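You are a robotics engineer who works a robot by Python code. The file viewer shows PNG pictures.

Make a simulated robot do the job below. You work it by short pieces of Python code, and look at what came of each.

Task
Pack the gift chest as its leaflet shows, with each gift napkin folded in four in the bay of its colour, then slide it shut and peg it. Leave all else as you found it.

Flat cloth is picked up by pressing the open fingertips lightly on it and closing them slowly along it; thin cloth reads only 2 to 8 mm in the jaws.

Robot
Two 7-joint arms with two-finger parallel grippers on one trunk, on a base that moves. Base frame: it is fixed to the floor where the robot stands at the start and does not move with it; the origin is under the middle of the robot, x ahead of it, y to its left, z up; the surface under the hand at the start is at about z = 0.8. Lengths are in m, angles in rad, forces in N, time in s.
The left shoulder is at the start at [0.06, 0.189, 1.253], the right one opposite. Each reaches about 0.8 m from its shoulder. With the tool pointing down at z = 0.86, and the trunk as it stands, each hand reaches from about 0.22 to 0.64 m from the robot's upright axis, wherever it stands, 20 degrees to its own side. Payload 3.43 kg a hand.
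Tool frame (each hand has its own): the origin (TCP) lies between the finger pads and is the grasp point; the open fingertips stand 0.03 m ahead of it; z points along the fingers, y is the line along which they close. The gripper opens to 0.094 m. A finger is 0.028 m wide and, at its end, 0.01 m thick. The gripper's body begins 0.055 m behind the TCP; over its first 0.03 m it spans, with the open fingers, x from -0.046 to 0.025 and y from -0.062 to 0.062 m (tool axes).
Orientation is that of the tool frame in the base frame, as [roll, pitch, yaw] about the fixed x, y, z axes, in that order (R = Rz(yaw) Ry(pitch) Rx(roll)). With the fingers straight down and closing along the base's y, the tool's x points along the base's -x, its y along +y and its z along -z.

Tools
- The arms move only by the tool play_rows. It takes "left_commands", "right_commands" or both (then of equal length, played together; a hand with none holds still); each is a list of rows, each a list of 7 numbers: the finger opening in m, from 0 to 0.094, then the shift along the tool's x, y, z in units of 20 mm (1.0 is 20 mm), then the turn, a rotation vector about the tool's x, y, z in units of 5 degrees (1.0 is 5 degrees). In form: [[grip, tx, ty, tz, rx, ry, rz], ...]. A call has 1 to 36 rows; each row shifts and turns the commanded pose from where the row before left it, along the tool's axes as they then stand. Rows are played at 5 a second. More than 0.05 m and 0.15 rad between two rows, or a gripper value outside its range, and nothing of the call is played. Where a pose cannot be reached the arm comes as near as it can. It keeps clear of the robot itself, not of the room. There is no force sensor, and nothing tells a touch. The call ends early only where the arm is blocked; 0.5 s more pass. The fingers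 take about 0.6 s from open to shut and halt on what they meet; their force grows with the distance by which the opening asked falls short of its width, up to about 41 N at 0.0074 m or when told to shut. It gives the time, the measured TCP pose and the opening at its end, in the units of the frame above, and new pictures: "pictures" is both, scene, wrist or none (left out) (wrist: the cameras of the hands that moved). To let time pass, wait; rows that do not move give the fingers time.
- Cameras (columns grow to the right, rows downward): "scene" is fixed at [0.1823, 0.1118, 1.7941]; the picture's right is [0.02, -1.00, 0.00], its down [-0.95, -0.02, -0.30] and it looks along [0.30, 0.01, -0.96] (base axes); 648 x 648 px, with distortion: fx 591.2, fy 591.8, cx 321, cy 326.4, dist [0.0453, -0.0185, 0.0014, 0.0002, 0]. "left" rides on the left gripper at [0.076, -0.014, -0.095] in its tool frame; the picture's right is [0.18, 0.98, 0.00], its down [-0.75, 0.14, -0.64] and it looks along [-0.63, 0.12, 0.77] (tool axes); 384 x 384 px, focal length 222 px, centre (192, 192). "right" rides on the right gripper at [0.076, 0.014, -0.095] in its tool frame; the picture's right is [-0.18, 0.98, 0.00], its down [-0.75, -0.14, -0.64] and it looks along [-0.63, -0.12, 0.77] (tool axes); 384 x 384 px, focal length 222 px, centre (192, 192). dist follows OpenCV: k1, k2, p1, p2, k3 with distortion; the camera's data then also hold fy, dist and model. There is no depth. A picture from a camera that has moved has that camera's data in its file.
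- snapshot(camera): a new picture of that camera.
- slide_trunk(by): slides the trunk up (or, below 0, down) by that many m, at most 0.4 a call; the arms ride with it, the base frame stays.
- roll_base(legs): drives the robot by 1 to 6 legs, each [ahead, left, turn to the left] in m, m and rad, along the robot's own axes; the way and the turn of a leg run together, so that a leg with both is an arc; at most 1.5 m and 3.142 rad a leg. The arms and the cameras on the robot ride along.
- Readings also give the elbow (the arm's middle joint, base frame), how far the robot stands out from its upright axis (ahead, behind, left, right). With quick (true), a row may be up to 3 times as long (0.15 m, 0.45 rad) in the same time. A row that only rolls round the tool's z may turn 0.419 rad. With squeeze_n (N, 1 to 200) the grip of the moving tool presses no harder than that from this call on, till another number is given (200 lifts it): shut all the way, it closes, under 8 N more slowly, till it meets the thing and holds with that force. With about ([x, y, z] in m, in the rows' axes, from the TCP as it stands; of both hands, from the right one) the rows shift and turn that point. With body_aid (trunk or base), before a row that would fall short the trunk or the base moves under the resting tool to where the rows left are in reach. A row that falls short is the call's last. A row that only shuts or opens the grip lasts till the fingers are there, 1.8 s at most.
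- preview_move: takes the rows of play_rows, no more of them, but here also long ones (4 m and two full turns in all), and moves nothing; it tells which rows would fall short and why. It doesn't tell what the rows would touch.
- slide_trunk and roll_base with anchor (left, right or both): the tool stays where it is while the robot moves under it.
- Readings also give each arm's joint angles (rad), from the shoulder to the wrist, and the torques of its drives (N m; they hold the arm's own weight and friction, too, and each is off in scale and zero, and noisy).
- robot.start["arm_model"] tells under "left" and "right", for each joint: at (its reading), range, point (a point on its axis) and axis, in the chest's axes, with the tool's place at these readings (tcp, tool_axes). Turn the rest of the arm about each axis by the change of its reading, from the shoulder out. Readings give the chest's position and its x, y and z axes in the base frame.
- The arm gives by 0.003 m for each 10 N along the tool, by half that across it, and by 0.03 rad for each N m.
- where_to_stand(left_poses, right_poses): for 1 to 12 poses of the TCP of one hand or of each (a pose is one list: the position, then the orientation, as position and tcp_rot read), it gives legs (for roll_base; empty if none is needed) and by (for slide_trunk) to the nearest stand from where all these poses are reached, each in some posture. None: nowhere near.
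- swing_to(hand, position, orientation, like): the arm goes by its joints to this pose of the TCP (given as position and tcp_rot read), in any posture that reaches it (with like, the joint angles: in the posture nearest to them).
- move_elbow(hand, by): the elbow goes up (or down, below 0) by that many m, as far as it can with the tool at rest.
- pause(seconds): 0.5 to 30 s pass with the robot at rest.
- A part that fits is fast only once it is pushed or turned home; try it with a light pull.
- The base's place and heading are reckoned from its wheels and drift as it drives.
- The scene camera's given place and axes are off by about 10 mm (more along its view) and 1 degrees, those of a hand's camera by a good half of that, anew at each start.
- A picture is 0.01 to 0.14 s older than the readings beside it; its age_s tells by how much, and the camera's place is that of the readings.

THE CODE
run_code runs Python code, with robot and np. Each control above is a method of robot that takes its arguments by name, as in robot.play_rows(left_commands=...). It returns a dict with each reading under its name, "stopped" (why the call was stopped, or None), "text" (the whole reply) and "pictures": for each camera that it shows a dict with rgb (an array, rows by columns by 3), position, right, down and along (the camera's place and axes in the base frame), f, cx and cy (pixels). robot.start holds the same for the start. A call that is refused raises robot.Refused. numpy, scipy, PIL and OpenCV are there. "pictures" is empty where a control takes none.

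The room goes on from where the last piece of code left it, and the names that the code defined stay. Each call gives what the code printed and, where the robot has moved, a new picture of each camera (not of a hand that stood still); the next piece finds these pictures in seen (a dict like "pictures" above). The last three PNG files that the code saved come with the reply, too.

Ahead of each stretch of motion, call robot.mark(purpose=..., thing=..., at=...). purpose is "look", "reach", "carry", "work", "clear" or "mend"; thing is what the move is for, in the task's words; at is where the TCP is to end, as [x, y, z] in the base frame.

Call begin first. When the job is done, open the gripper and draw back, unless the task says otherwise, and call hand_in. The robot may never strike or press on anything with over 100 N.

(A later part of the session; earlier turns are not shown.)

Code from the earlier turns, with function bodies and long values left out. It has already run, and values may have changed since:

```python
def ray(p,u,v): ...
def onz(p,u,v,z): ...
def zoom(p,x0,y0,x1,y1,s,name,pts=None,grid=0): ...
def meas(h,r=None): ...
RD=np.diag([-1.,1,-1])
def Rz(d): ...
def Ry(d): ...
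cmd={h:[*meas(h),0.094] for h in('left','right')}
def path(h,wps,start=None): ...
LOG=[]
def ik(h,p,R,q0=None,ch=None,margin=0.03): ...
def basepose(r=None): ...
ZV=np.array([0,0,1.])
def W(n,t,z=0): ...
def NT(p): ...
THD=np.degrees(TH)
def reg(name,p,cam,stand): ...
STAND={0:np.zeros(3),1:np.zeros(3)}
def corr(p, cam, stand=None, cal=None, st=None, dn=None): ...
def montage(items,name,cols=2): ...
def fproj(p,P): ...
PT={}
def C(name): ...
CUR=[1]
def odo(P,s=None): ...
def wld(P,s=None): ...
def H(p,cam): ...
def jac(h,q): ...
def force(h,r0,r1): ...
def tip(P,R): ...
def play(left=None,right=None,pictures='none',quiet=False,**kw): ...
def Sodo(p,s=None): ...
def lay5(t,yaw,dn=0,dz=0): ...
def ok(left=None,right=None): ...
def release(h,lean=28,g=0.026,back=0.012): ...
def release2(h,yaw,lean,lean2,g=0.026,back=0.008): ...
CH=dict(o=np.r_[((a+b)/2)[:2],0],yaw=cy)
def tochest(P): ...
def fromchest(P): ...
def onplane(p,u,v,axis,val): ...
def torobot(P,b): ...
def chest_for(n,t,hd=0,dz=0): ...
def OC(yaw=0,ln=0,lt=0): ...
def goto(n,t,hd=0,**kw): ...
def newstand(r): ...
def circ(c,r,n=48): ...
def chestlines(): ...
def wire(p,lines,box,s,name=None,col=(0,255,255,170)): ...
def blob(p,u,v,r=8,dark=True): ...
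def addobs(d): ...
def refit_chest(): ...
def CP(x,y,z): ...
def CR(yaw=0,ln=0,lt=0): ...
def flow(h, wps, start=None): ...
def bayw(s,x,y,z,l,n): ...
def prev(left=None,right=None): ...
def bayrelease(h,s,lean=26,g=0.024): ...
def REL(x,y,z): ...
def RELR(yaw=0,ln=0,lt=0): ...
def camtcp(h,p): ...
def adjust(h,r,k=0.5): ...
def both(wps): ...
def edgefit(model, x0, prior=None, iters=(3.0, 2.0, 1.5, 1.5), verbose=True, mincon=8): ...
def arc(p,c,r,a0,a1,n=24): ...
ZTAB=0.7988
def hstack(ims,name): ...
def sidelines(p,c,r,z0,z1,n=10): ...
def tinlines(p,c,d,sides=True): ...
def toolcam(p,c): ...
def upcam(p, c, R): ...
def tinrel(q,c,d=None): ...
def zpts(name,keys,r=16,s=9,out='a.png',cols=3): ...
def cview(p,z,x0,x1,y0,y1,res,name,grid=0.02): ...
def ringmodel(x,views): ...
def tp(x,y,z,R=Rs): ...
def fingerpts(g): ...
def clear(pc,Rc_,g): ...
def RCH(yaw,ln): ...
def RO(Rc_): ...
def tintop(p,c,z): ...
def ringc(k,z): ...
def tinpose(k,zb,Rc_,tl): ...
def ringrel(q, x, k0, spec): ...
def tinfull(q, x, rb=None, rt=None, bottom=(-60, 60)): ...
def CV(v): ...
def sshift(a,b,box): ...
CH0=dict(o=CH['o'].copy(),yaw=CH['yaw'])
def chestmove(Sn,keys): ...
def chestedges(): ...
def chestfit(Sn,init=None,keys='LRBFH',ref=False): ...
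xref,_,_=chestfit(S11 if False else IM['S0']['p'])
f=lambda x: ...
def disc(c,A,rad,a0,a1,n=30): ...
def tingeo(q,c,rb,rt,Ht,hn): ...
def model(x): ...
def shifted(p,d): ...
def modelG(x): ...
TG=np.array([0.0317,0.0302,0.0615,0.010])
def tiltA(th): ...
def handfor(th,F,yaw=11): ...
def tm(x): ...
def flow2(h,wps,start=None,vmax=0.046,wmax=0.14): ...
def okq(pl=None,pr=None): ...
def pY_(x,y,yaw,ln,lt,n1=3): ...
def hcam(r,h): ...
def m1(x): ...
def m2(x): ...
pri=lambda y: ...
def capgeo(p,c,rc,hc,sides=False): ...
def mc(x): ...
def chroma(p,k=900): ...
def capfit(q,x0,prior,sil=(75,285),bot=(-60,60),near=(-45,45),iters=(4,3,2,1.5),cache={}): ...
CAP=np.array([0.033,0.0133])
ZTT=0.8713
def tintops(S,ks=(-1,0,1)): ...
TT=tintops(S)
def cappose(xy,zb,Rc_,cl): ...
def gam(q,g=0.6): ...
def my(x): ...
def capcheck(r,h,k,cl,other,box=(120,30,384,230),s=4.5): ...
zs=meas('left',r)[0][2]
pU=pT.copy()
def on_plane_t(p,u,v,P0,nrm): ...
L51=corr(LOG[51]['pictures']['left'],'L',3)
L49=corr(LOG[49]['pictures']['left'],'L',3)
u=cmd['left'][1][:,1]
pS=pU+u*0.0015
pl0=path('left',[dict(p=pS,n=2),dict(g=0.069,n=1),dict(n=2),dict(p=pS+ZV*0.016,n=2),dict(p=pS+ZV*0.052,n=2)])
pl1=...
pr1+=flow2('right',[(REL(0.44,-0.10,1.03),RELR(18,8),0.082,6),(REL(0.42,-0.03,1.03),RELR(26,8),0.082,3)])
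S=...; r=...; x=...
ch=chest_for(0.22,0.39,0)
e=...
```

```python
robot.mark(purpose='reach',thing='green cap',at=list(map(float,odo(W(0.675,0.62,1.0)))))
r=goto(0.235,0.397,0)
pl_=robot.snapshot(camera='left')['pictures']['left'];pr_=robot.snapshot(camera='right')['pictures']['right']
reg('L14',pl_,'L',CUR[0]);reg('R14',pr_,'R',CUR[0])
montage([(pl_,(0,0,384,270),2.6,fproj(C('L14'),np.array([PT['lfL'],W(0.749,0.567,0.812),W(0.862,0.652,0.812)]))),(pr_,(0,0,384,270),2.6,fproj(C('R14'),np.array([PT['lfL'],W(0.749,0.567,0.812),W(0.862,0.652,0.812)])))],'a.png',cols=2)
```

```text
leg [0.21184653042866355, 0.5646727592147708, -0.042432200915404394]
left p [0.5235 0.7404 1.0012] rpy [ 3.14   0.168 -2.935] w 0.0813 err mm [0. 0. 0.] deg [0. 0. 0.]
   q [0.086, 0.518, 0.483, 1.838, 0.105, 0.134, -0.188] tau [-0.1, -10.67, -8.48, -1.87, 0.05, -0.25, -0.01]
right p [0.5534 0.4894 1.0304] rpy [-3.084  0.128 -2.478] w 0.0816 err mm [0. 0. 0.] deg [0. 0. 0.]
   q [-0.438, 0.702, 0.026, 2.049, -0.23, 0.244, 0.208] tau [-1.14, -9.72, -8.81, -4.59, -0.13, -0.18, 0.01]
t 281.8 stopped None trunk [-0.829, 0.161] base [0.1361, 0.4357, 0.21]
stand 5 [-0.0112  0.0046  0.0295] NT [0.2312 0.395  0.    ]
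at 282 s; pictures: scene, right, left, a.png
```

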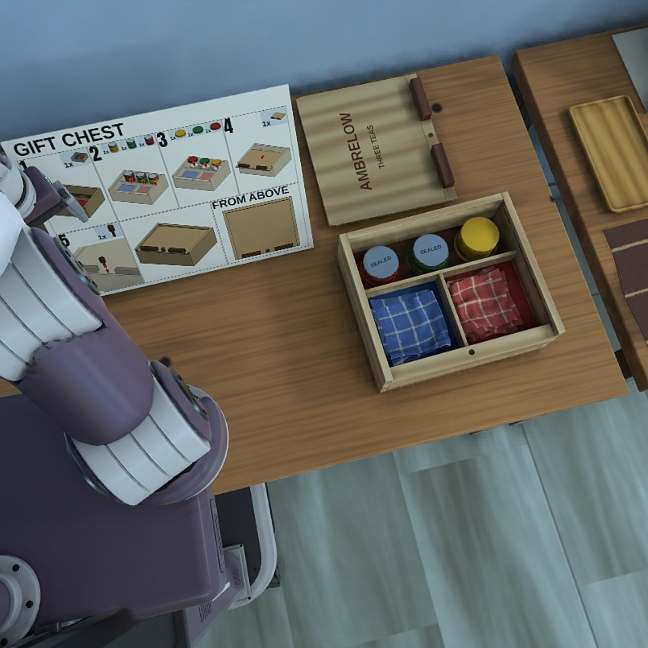

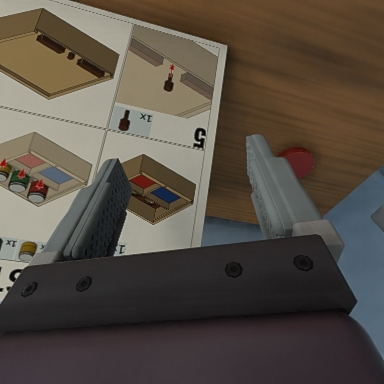

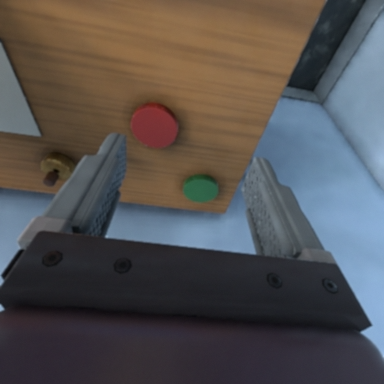

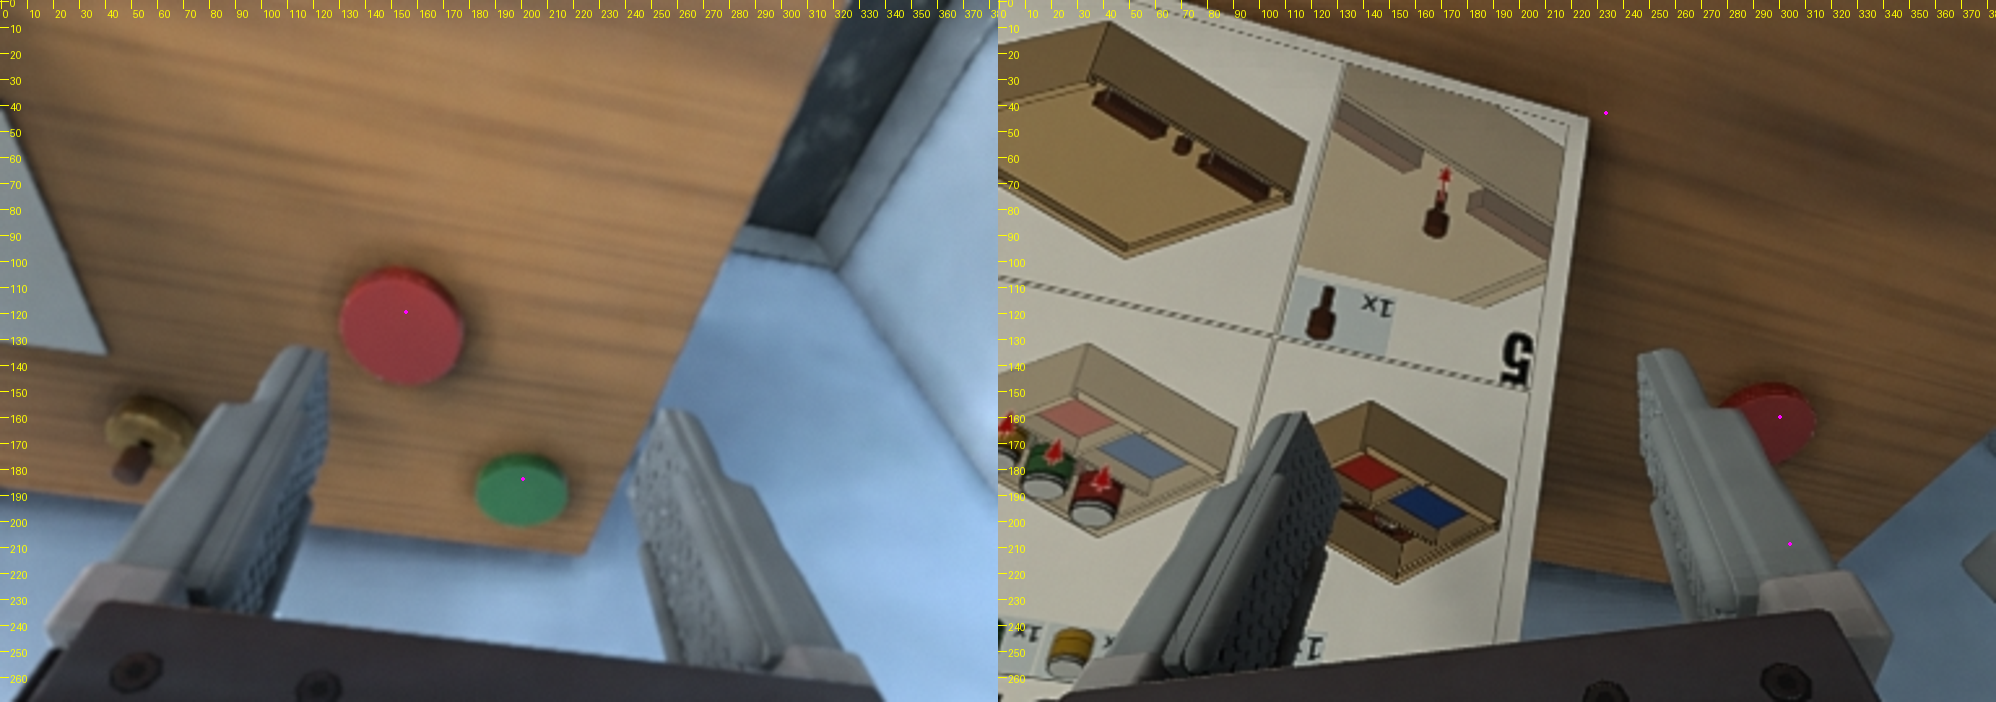

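```python
Sn=r['pictures']['scene'];SCLR=Sn;x,S,ls=chestfit(Sn);x=x-(xref-np.r_[CH0['o'][:2],CH0['yaw']]);print('chest change',x-np.r_[CH['o'][:2],CH['yaw']]);CH['o']=np.r_[x[:2],0];CH['yaw']=x[2]
TT.update(tintops(S,(0,1)));print({k:np.round((v-ringc(k,0)[:2])*1000,1) for k,v in TT.items()})
HL=H(pl_,'L');HR=H(pr_,'R');zc=ZTAB+CAP[1]
def capat(p,uv,**kw):
    c0=onz(p,*uv,zc);x,ls,qc=capfit(p,np.r_[c0,CAP],lambda y:np.array([(y[3]-CAP[0])/0.00005,(y[4]-CAP[1])/0.0001,(y[2]-zc)/0.0002]),**kw);return x[:3],ls
cRd,l1=capat(HL,(153.5,127));cGr,l2=capat(HL,(200,190));print('red',cRd,NT(wld(cRd)),'green',cGr,NT(wld(cGr)))
lf=onz(HR,226.5,45,PT['lfL'][2]);print('leaflet corner seen',NT(wld(lf)),'known',NT(PT['lfL']))
print('holder',NT(wld(onz(HL,56.5,166,0.815))),'leaflet base corner',NT(wld(onz(HL,40.5,136,0.80))))
hstack([wire(HL,l1+l2,(115,90,235,215),6),wire(HL,[],(25,135,95,200),11)],'a.png')
```

```text
x [ 0.3994 -0.1292  0.3094] rms px 0.16 n 73 sd mm [0.14 0.17 1.17]
chest change [-0.  0.  0.]
{-1: array([ 1.7, -0.4]), 0: array([-0.6, -1.1]), 1: array([ 1.3, -1.2])}
x [0.6182 0.7194 0.812  0.0329 0.0122] rms px 0.35 n 74 sd mm [0.23 0.14 0.26 0.1  0.44]
x [0.7129 0.8335 0.812  0.0328 0.0121] rms px 0.31 n 75 sd mm [0.37 0.24 0.26 0.18 0.39]
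red [0.6182 0.7194 0.812 ] [0.7642 0.5647 0.812 ] green [0.7129 0.8335 0.812 ] [0.8818 0.655  0.812 ]
leaflet corner seen [0.6256 0.3878 0.8023] known [0.6215 0.3949 0.8023]
holder [0.8639 0.4089 0.815 ] leaflet base corner [0.8181 0.3919 0.8   ]
at 282 s; pictures: a.png
```

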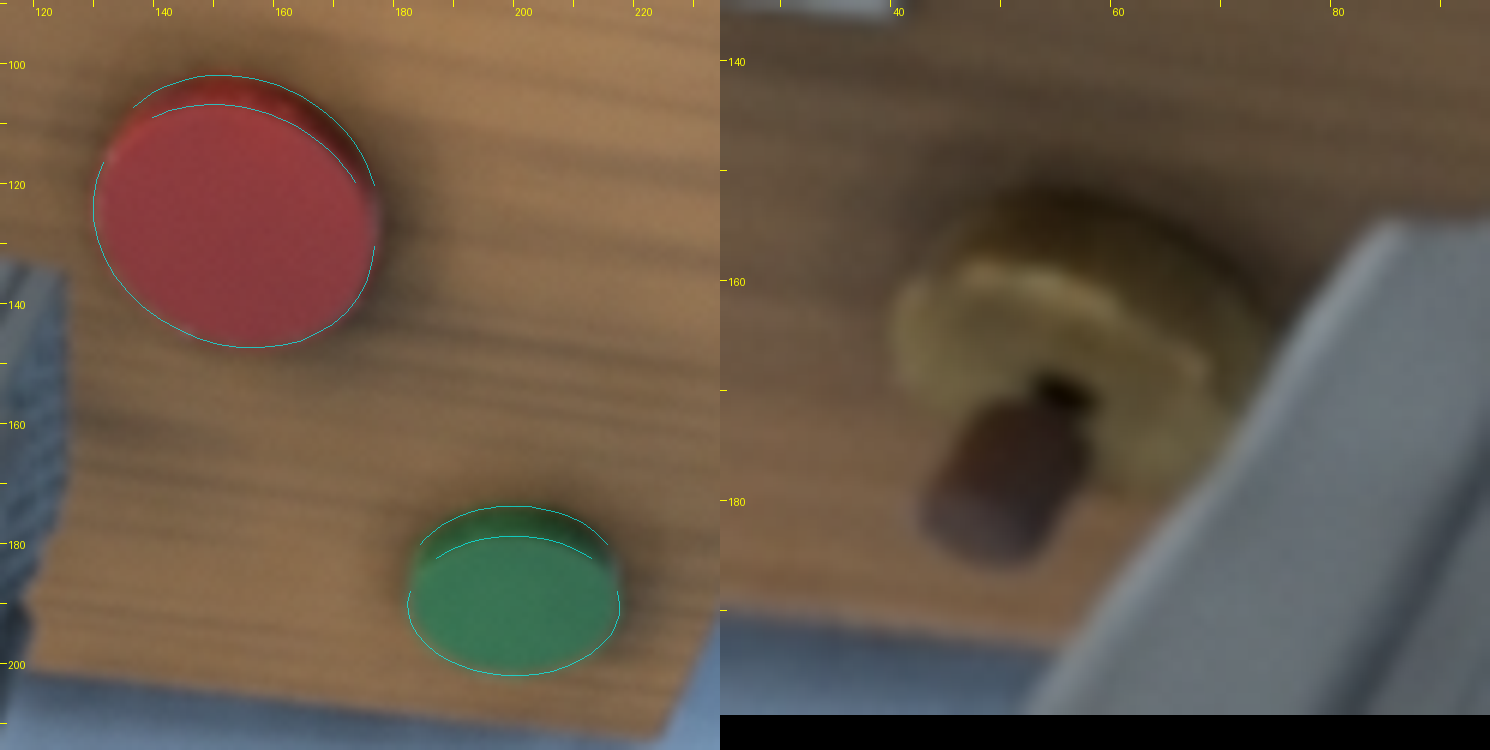

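```python
STAND[CUR[0]][:2]+=(PT['lfL']-wld(lf))[:2]
LG=12;RGg=RELR(6,0)@np.eye(3);RGg=Rz(np.degrees(basepose()[2])+6)@Ry(-LG)@RD
def capgrasp(c,R,h=0.0050): return tip(np.r_[c[:2],ZTAB+h]+R[:,2]*[1,1,0]*0.004,R)
pgG=capgrasp(cGr,RGg)
pl=flow2('left',[(pgG+ZV*0.10-RGg[:,2]*0.03,RGg,0.082,5),(pgG+ZV*0.05,RGg,0.082,4)])
pl2=flow2('left',[(pgG,None,None,4)],start=pl[-1])
if ok(pl+pl2):
    robot.mark(purpose='reach',thing='green cap',at=list(map(float,pgG)))
    r=play(left=pl,pictures='wrist');r0=r
    pm,Rm=meas('left',r);ql=upcam(r['pictures']['left'],'L',Rm);y0=cGr-cmd['left'][0]
    xc,ls,qc=capfit(ql,np.r_[y0,CAP],lambda y:np.array([(y[3]-CAP[0])/0.00005,(y[4]-CAP[1])/0.0002]));print('cap off',xc[:3]-y0,'err',pm-cmd['left'][0])
    hstack([wire(ql,ls,(110,40,270,200),5),wire(qc,ls,(110,40,270,200),5)],'a.png')
```

```text
every row is in reach
left p [0.7079 0.8356 0.8828] rpy [-3.141  0.209 -2.827] w 0.0813 err mm [ 0.1  3.8 -0.3] deg [-0.04  0.01 -0.01]
   q [0.147, 1.461, 0.096, 0.752, 0.016, 0.621, -0.052] tau [-0.58, -17.64, -10.6, -3.65, 0.05, -0.4, -0.04]
t 284.5 stopped None trunk [-0.829, 0.161] base [0.1361, 0.4356, 0.21]
x [ 0.0083 -0.0015 -0.0722  0.033   0.0123] rms px 0.3 n 74 sd mm [0.23 0.12 0.41 0.05 0.27]
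cap off [ 0.0032 -0.0032 -0.001 ] err [ 0.0001  0.0038 -0.0003]
at 284 s; pictures: scene, left, a.png
```

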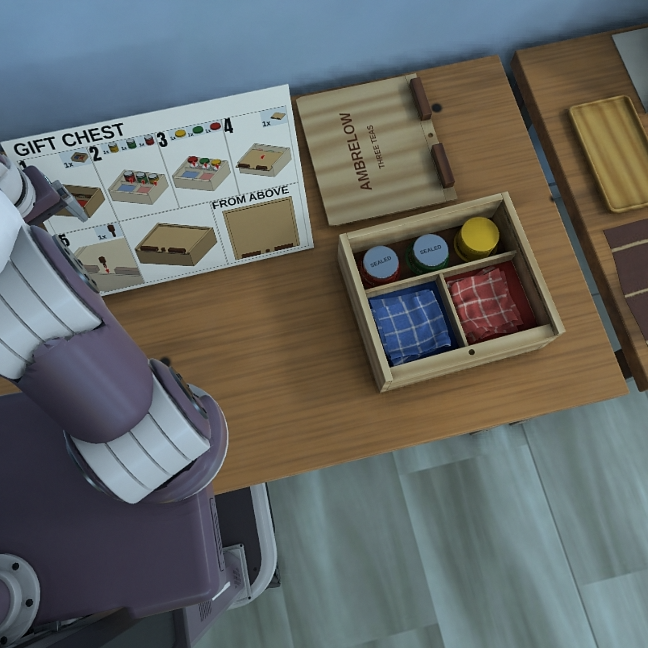

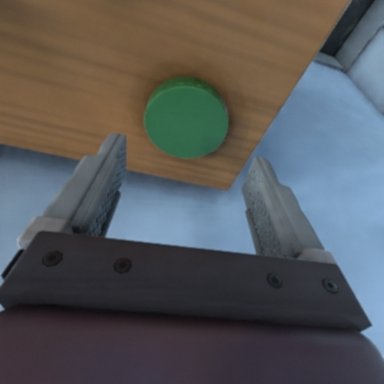

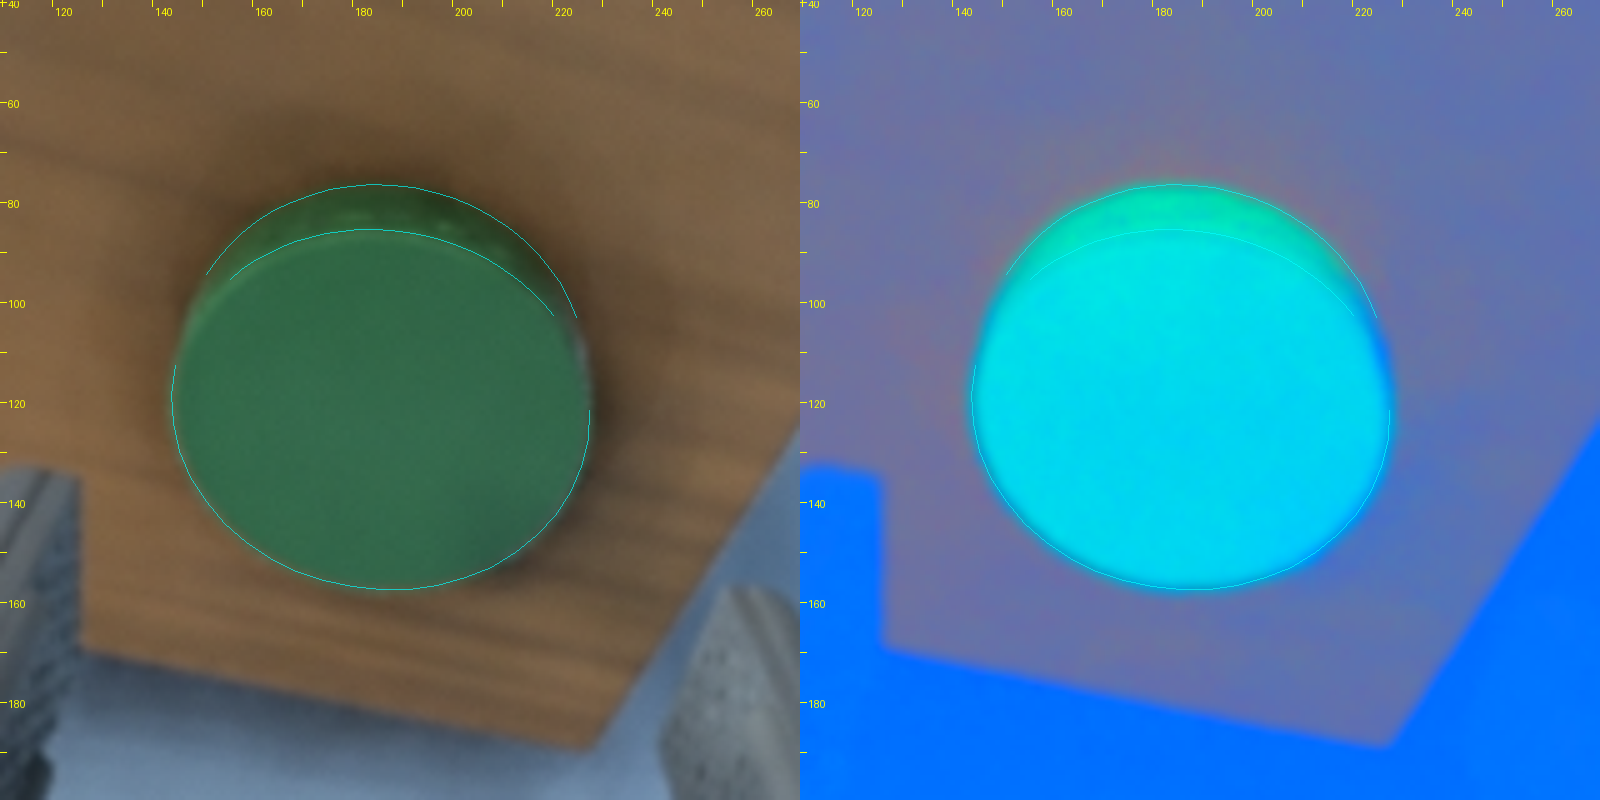

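```python
pg=pgG+np.array([0.0028,-0.001,0])
pl=flow2('left',[(pg+ZV*0.02,None,None,2),(pg+ZV*0.003,None,None,2),(pg,None,None,1)])
robot.mark(purpose='reach',thing='green cap',at=list(map(float,pg)))
r=play(left=pl,pictures='wrist');print('F',force('left',r0,r))
def capinhand(r,h,R,**kw):
    q_=upcam(r['pictures'][h],h[0].upper(),R);y0=R[:,2]*0.021
    xc,ls,qc=capfit(q_,np.r_[y0,CAP],lambda y:np.array([(y[3]-CAP[0])/0.00005,(y[4]-CAP[1])/0.0002]),**kw)
    print('cap in tool',R.T@xc[:3],'cap bottom under TCP',xc[2]-xc[4]);hstack([wire(q_,ls,(110,80,270,230),5),wire(qc,ls,(110,80,270,230),5)],'a.png');return R.T@xc[:3]
cl=capinhand(r,'left',meas('left',r)[1],sil=(100,260))
```

```text
left p [0.7115 0.8323 0.8324] rpy [ 3.14   0.209 -2.827] w 0.0812 err mm [ 0.9  1.5 -0.7] deg [0.08 0.05 0.01]
   q [0.138, 1.728, -0.009, 0.522, 0.009, 0.693, -0.037] tau [-0.68, -15.97, -10.23, -3.58, 0.18, -0.34, -0.05]
t 285.7 stopped None trunk [-0.829, 0.161] base [0.1361, 0.4356, 0.21]
F [-0.5434  0.4994  1.9976]
x [ 0.0051  0.0023 -0.0214  0.033   0.0126] rms px 0.3 n 73 sd mm [0.22 0.12 0.26 0.05 0.18]
cap in tool [-0.001   0.0006  0.0221] cap bottom under TCP -0.03405468949251207
at 286 s; pictures: scene, left, a.png
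```

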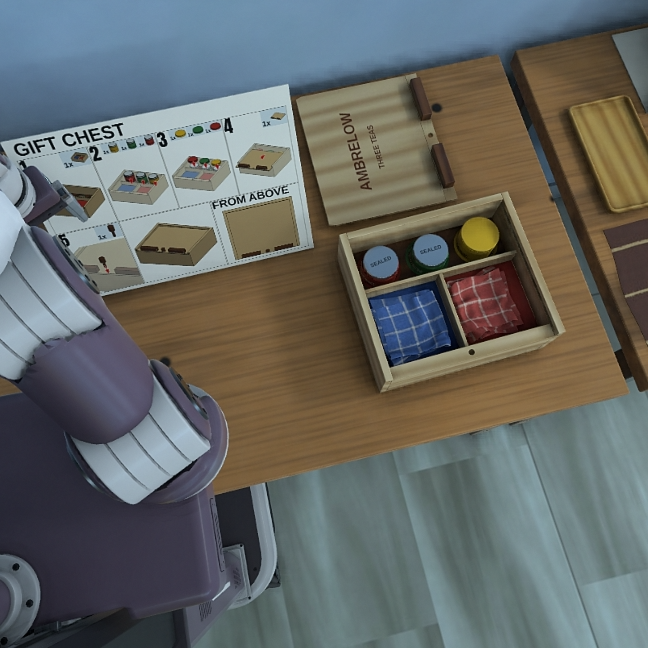

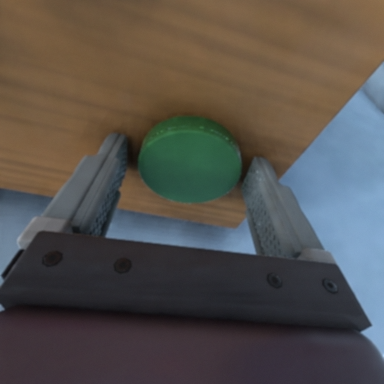

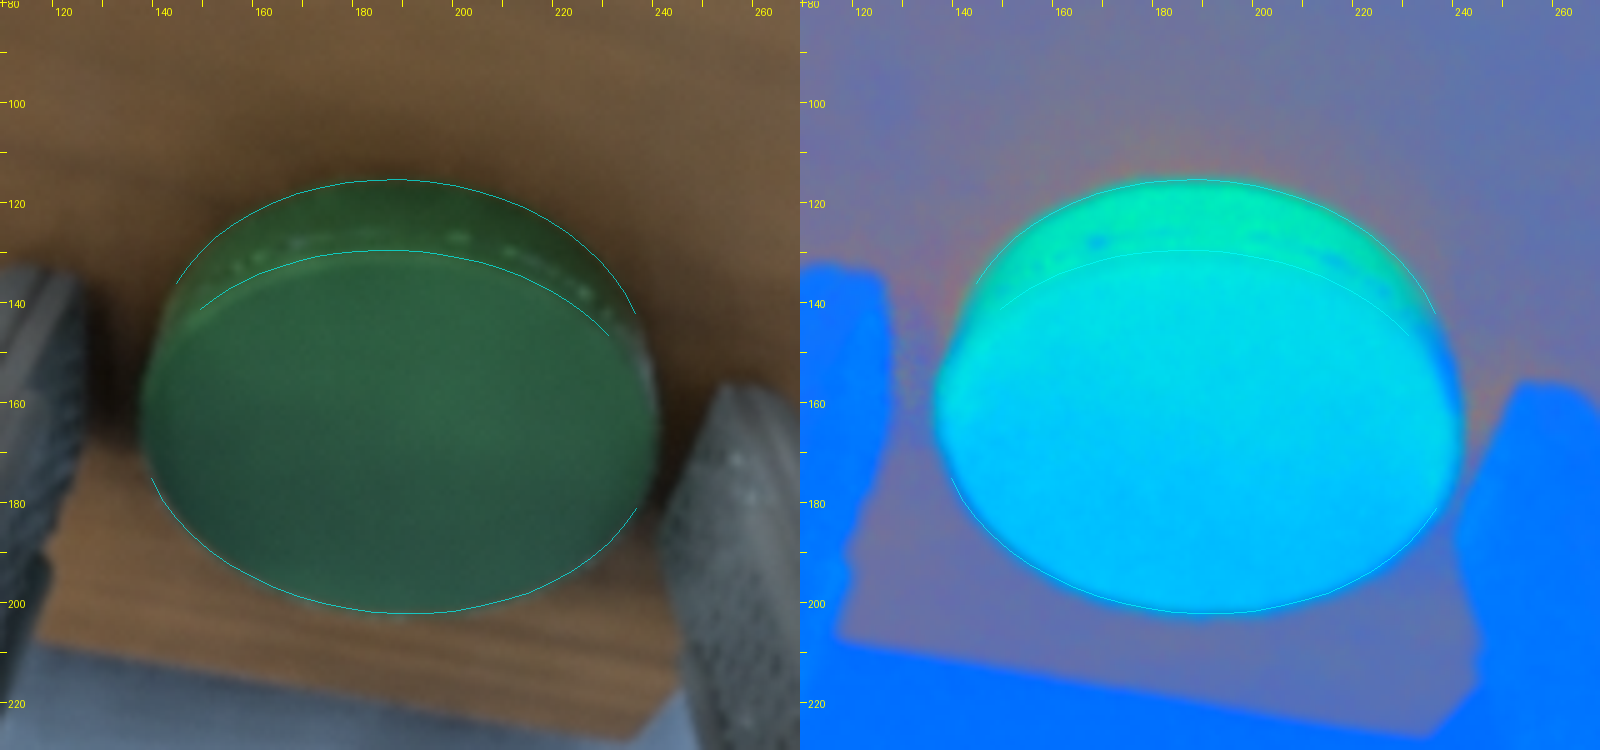

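```python
p0=cmd['left'][0]+cmd['left'][1][:,1]*0.0005-ZV*0.0008
pl0=path('left',[dict(p=p0,g=0.068,n=2),dict(g=0.057,n=2),dict(n=1)])
RRg=Rz(np.degrees(basepose()[2])+37)@Ry(-12.5)@RD;pgR=capgrasp(cRd+[0.002,0.0005,0],RRg)
pl1=flow2('left',[(p0+ZV*0.05,None,None,2),(REL(0.53,0.33,0.97),RELR(12,9,3),None,4),(REL(0.42,0.36,1.0),RELR(12,5,3),None,3)],start=pl0[-1])
pr1=path('right',[dict(n=3)])+flow2('right',[(REL(0.43,0.08,1.02),RELR(33,9,5),0.082,4),(pgR+ZV*0.10-RRg[:,2]*0.03,RRg,0.082,4),(pgR+ZV*0.05,RRg,0.082,4)])
print([np.round(NT(wld(p)),3).tolist() for p,R,g in pr1])
if ok(pl0+pl1,path('right',[dict(n=len(pl0))])+pr1+flow2('right',[(pgR,None,None,3)],start=pr1[-1])):
    robot.mark(purpose='reach',thing='green cap',at=list(map(float,p0)))
    r=play(left=pl0,quiet=True);print(r['left_width'])
    if 0.061<r['left_width']<0.067:
        robot.mark(purpose='reach',thing='red cap',at=list(map(float,pgR)))
        r=play(left=pl1,right=pr1,pictures='wrist');r0=r
        capG=capinhand(r,'left',cmd['left'][1]@RGg.T@RGg if False else Rz(0)@RGg,sil=(120,240),bot=(-45,45))
        pm,Rm=meas('right',r);ql=upcam(r['pictures']['right'],'R',Rm);y0=cRd+[0.002,0.0005,0]-cmd['right'][0]
        xc,ls,qc=capfit(ql,np.r_[y0,CAP],lambda y:np.array([(y[3]-CAP[0])/0.00005,(y[4]-CAP[1])/0.0002]),iters=(6,4,3,2,1.5));print('cap off',xc[:3]-y0,'err',pm-cmd['right'][0])
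        hstack([wire(ql,ls,(110,40,270,200),5),wire(qc,ls,(110,40,270,200),5)],'b.png')
```

```text
[[0.646, 0.362, 1.03], [0.646, 0.362, 1.03], [0.646, 0.362, 1.03], [0.645, 0.392, 1.03], [0.647, 0.421, 1.027], [0.652, 0.449, 1.024], [0.658, 0.476, 1.02], [0.676, 0.505, 1.012], [0.707, 0.533, 0.997], [0.737, 0.555, 0.98], [0.752, 0.565, 0.962], [0.755, 0.566, 0.945], [0.756, 0.568, 0.926], [0.757, 0.568, 0.905], [0.758, 0.569, 0.883]]
every row is in reach
0.0638
left p [0.4738 0.875  1.0012] rpy [ 3.112  0.091 -2.721] w 0.0638 err mm [ 2.  -0.2  1.2] deg [-0.3   0.19  0.01]
   q [0.44, 0.555, 0.487, 1.703, -0.026, 0.295, -0.197] tau [-0.51, -11.65, -8.92, -1.99, 0.05, -0.23, -0.02]
right p [0.6204 0.7161 0.8825] rpy [-3.137  0.211 -2.289] w 0.0816 err mm [ 3.9  0.5 -0.6] deg [-0.48  0.08 -0.24]
   q [-0.661, 1.597, -0.143, 0.838, -0.012, 0.637, 0.026] tau [-0.84, -14.42, -11.56, -6.46, -0.16, -0.33, -0.02]
t 291.4 stopped None trunk [-0.829, 0.161] base [0.1361, 0.4355, 0.21]
x [ 0.0076  0.0031 -0.0229  0.033   0.0148] rms px 0.13 n 68 sd mm [0.24 0.12 0.24 0.05 0.19]
cap in tool [-0.0032  0.0006  0.0241] cap bottom under TCP -0.03772862321740664
x [ 0.001   0.0045 -0.0715  0.033   0.0132] rms px 0.17 n 71 sd mm [0.18 0.15 0.37 0.05 0.17]
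cap off [-0.0027  0.0003 -0.0004] err [ 0.0039  0.0005 -0.0006]
at 291 s; pictures: scene, right, left, a.png, b.png
```

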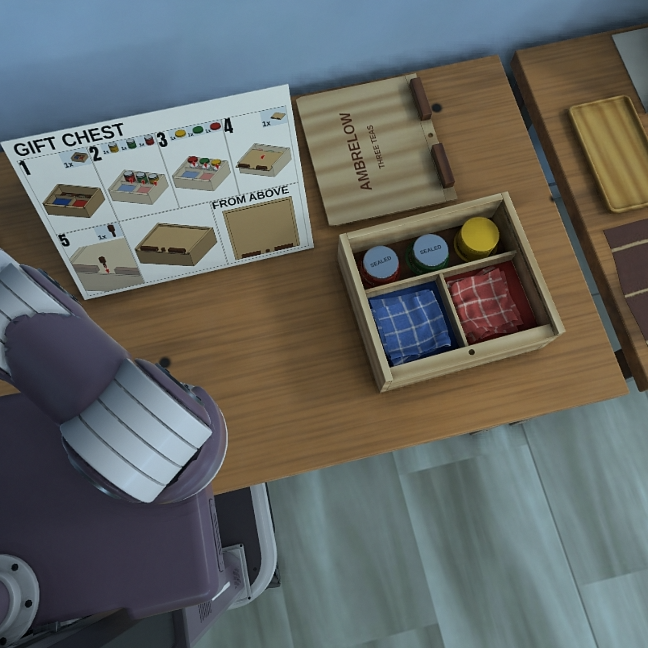

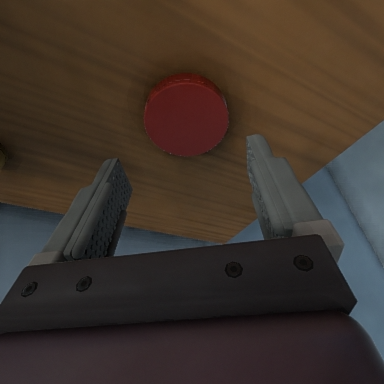

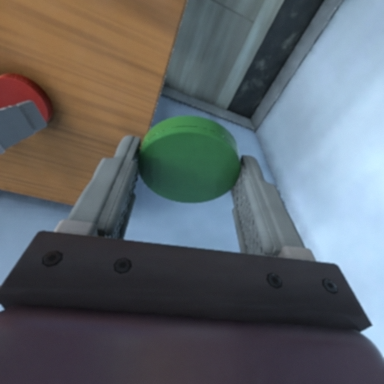

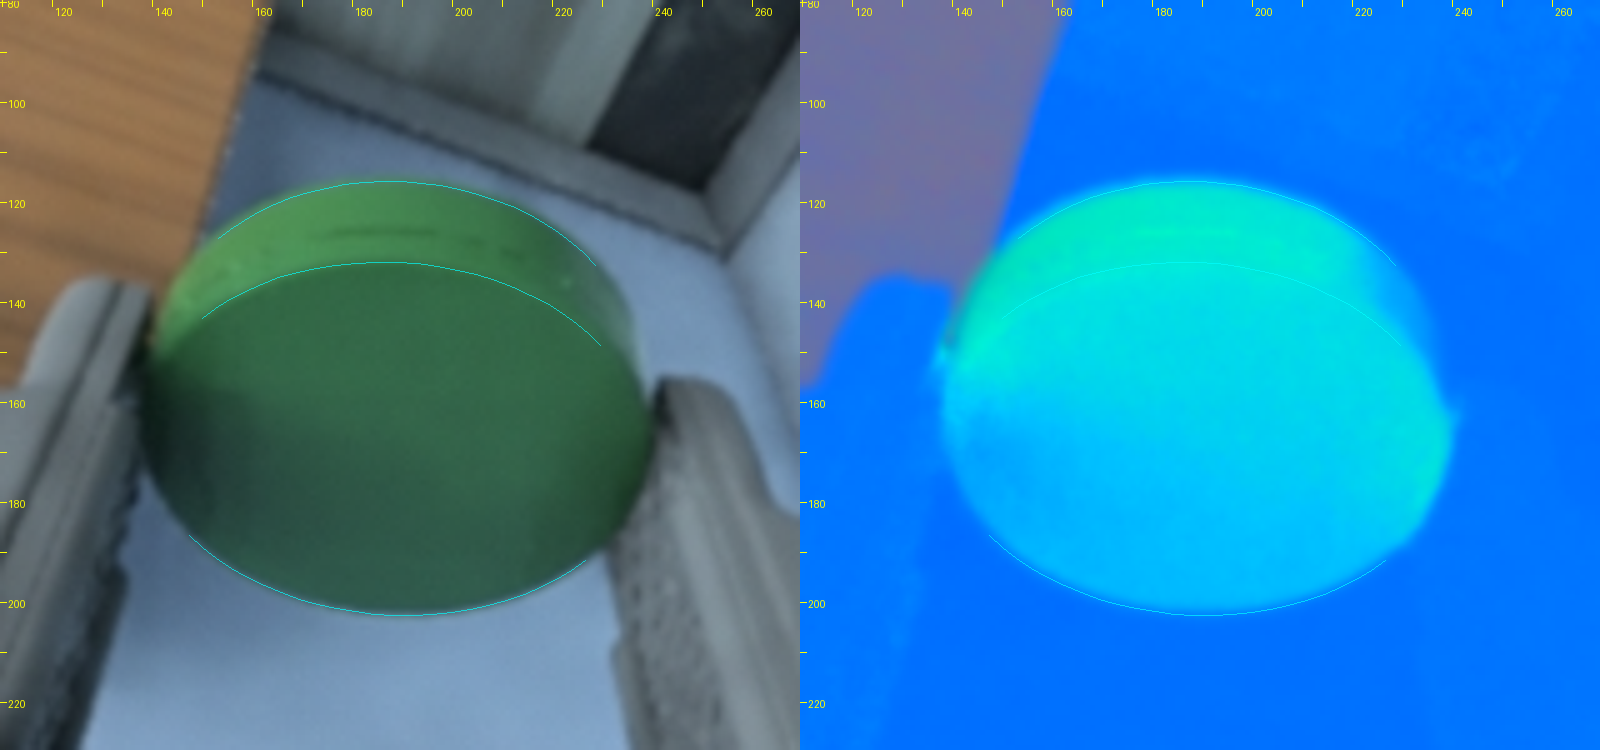

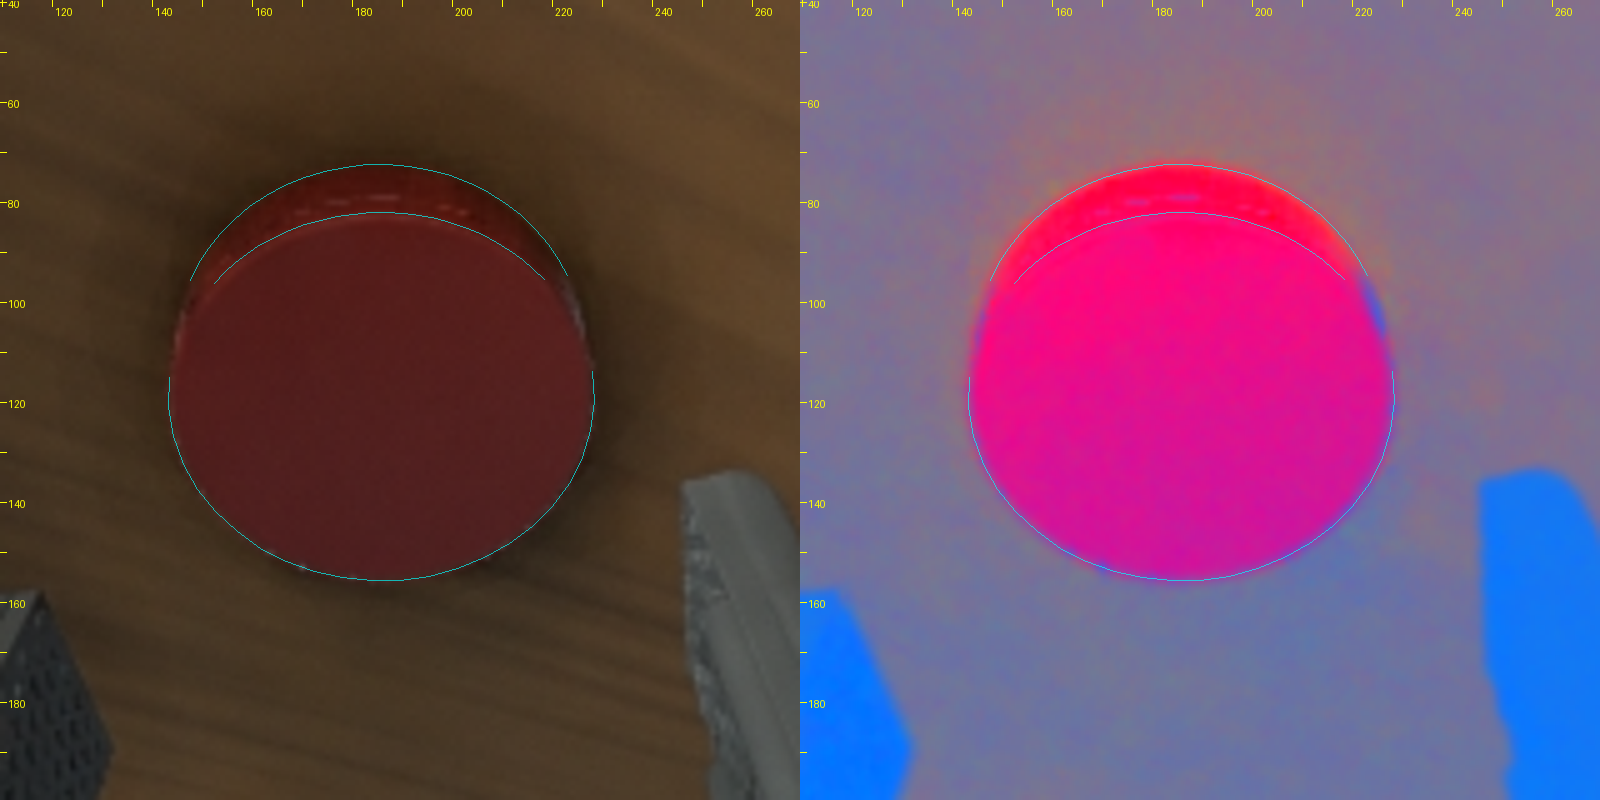

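```python
capG=np.array([-0.0012,0,0.0219])
pg=pgR+np.array([-0.0008,0.0005,-0.0006])
pr=flow2('right',[(pg+ZV*0.02,None,None,2),(pg+ZV*0.003,None,None,2),(pg,None,None,1)])
robot.mark(purpose='reach',thing='red cap',at=list(map(float,pg)))
r=play(right=pr,pictures='wrist');print('F',force('right',r0,r));rRcap=r
cl=capinhand(r,'right',meas('right',r)[1],sil=(100,260))
```

```text
right p [0.6169 0.7178 0.8338] rpy [-3.137  0.211 -2.289] w 0.0816 err mm [1.2 1.7 1.3] deg [-0.48  0.08 -0.24]
   q [-0.667, 1.855, -0.19, 0.525, -0.012, 0.738, 0.03] tau [-0.6, -13.91, -11.09, -6.54, -0.05, -0.44, -0.04]
t 292.6 stopped None trunk [-0.829, 0.161] base [0.1361, 0.4356, 0.21]
F [-0.6973 -0.6797  1.3869]
x [ 0.0021  0.002  -0.0203  0.033   0.013 ] rms px 0.23 n 74 sd mm [0.18 0.14 0.23 0.05 0.16]
cap in tool [ 0.0014 -0.0001  0.0205] cap bottom under TCP -0.03330780114460814
at 293 s; pictures: scene, right, a.png
```

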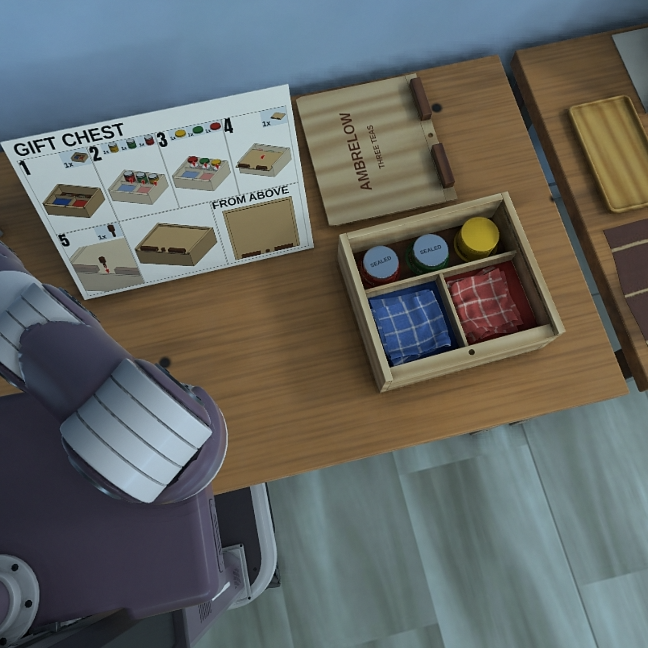

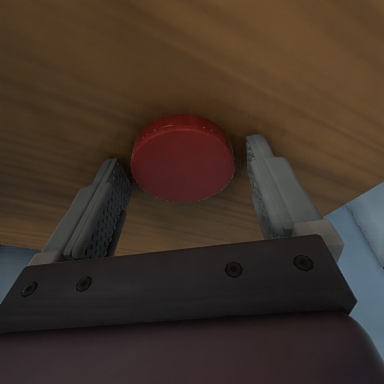

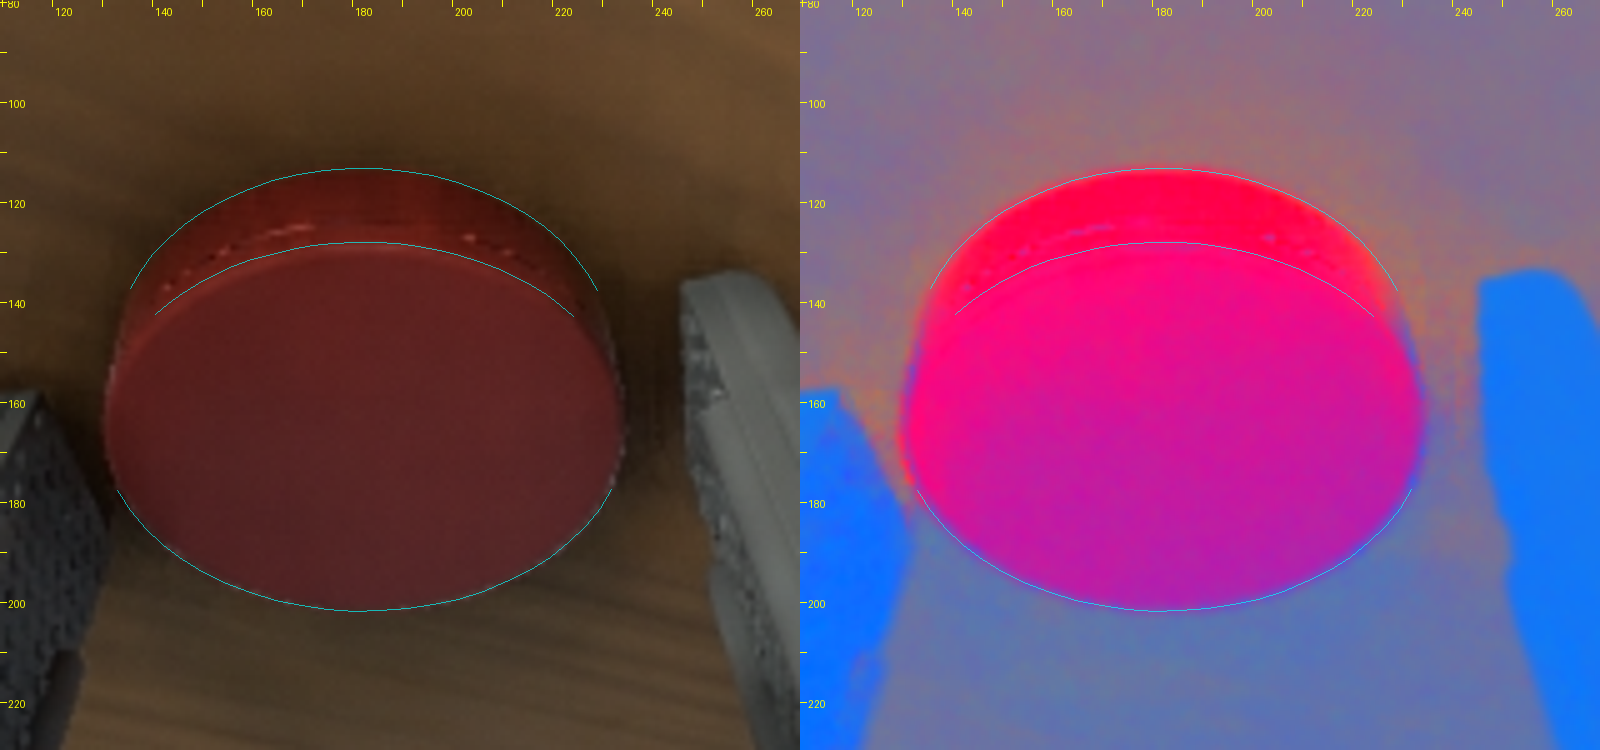

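```python
p0=cmd['right'][0].copy();capR=np.array([0.0014,0,0.0205])
pr0=path('right',[dict(g=0.068,n=2),dict(g=0.057,n=2),dict(n=1)])
Rcar=Rz(np.degrees(basepose()[2])+37)@Ry(-12.5)@RD
pr1=flow2('right',[(p0+ZV*0.05,None,None,2),(REL(0.46,0.135,0.98),Rcar,None,3),(REL(0.41,0.06,1.02),Rcar,None,3)],start=pr0[-1])
print([np.round(NT(wld(p)),3).tolist() for p,R,g in pr1])
if ok(None,pr0+pr1):
    robot.mark(purpose='reach',thing='red cap',at=list(map(float,p0)))
    r=play(right=pr0,quiet=True);print(r['right_width'])
    if 0.061<r['right_width']<0.067:
        robot.mark(purpose='carry',thing='red cap',at=list(map(float,odo(W(0.51,-0.11,1.02)))))
        r=play(right=pr1)
        if r['ok']:
            r=goto(0.10,-0.17,0)
            pl_=robot.snapshot(camera='left')['pictures']['left'];pr_=robot.snapshot(camera='right')['pictures']['right']
            reg('L15',pl_,'L',CUR[0]);reg('R15',pr_,'R',CUR[0])
            wire(C('R15'),chestlines()[:4]+[fromchest(circ(np.r_[TT[k],ZTT],TG[1])) for k in(0,1)],(0,0,384,270),3,'r.png')
            wire(C('L15'),[circ(PT[k],0.003) for k in('knot','lfL','lfR')],(0,0,384,270),3,'l.png')
```

```text
[[0.757, 0.569, 0.858], [0.757, 0.569, 0.882], [0.749, 0.566, 0.908], [0.731, 0.557, 0.935], [0.709, 0.545, 0.96], [0.689, 0.531, 0.98], [0.672, 0.512, 0.996], [0.655, 0.486, 1.01], [0.638, 0.456, 1.02]]
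every row is in reach
0.0637
right p [0.5223 0.5837 1.0215] rpy [ 3.141  0.214 -2.29 ] w 0.0637 err mm [-2.3  3.9  1.5] deg [-0.16  0.18 -0.23]
   q [-0.634, 0.703, 0.148, 1.881, 0.009, 0.192, -0.019] tau [-0.77, -10.72, -9.38, -4.56, -0.25, -0.34, 0.01]
t 297.2 stopped None trunk [-0.829, 0.161] base [0.1361, 0.4355, 0.21]
leg [-0.12310447935240972, -0.5727444492081314, 0.013567799084595628]
left p [0.4727 0.2792 1.0001] rpy [ 3.113  0.095 -2.717] w 0.0638 err mm [0. 0. 0.] deg [0. 0. 0.]
   q [0.44, 0.559, 0.487, 1.7, -0.024, 0.297, -0.201] tau [-0.67, -11.88, -9.03, -2.06, 0.1, -0.18, -0.05]
right p [ 0.5236 -0.0114  1.0195] rpy [-3.14   0.214 -2.29 ] w 0.0637 err mm [0. 0. 0.] deg [0. 0. 0.]
   q [-0.632, 0.705, 0.15, 1.881, 0.009, 0.19, -0.021] tau [-0.78, -10.4, -9.4, -4.53, -0.18, -0.24, 0.01]
t 300.7 stopped None trunk [-0.829, 0.161] base [0.1367, -0.1606, 0.21]
stand 6 [0.0006 0.0107 0.0295] NT [ 0.0954 -0.1795  0.    ]
at 301 s; pictures: scene, right, left, r.png, l.png
```

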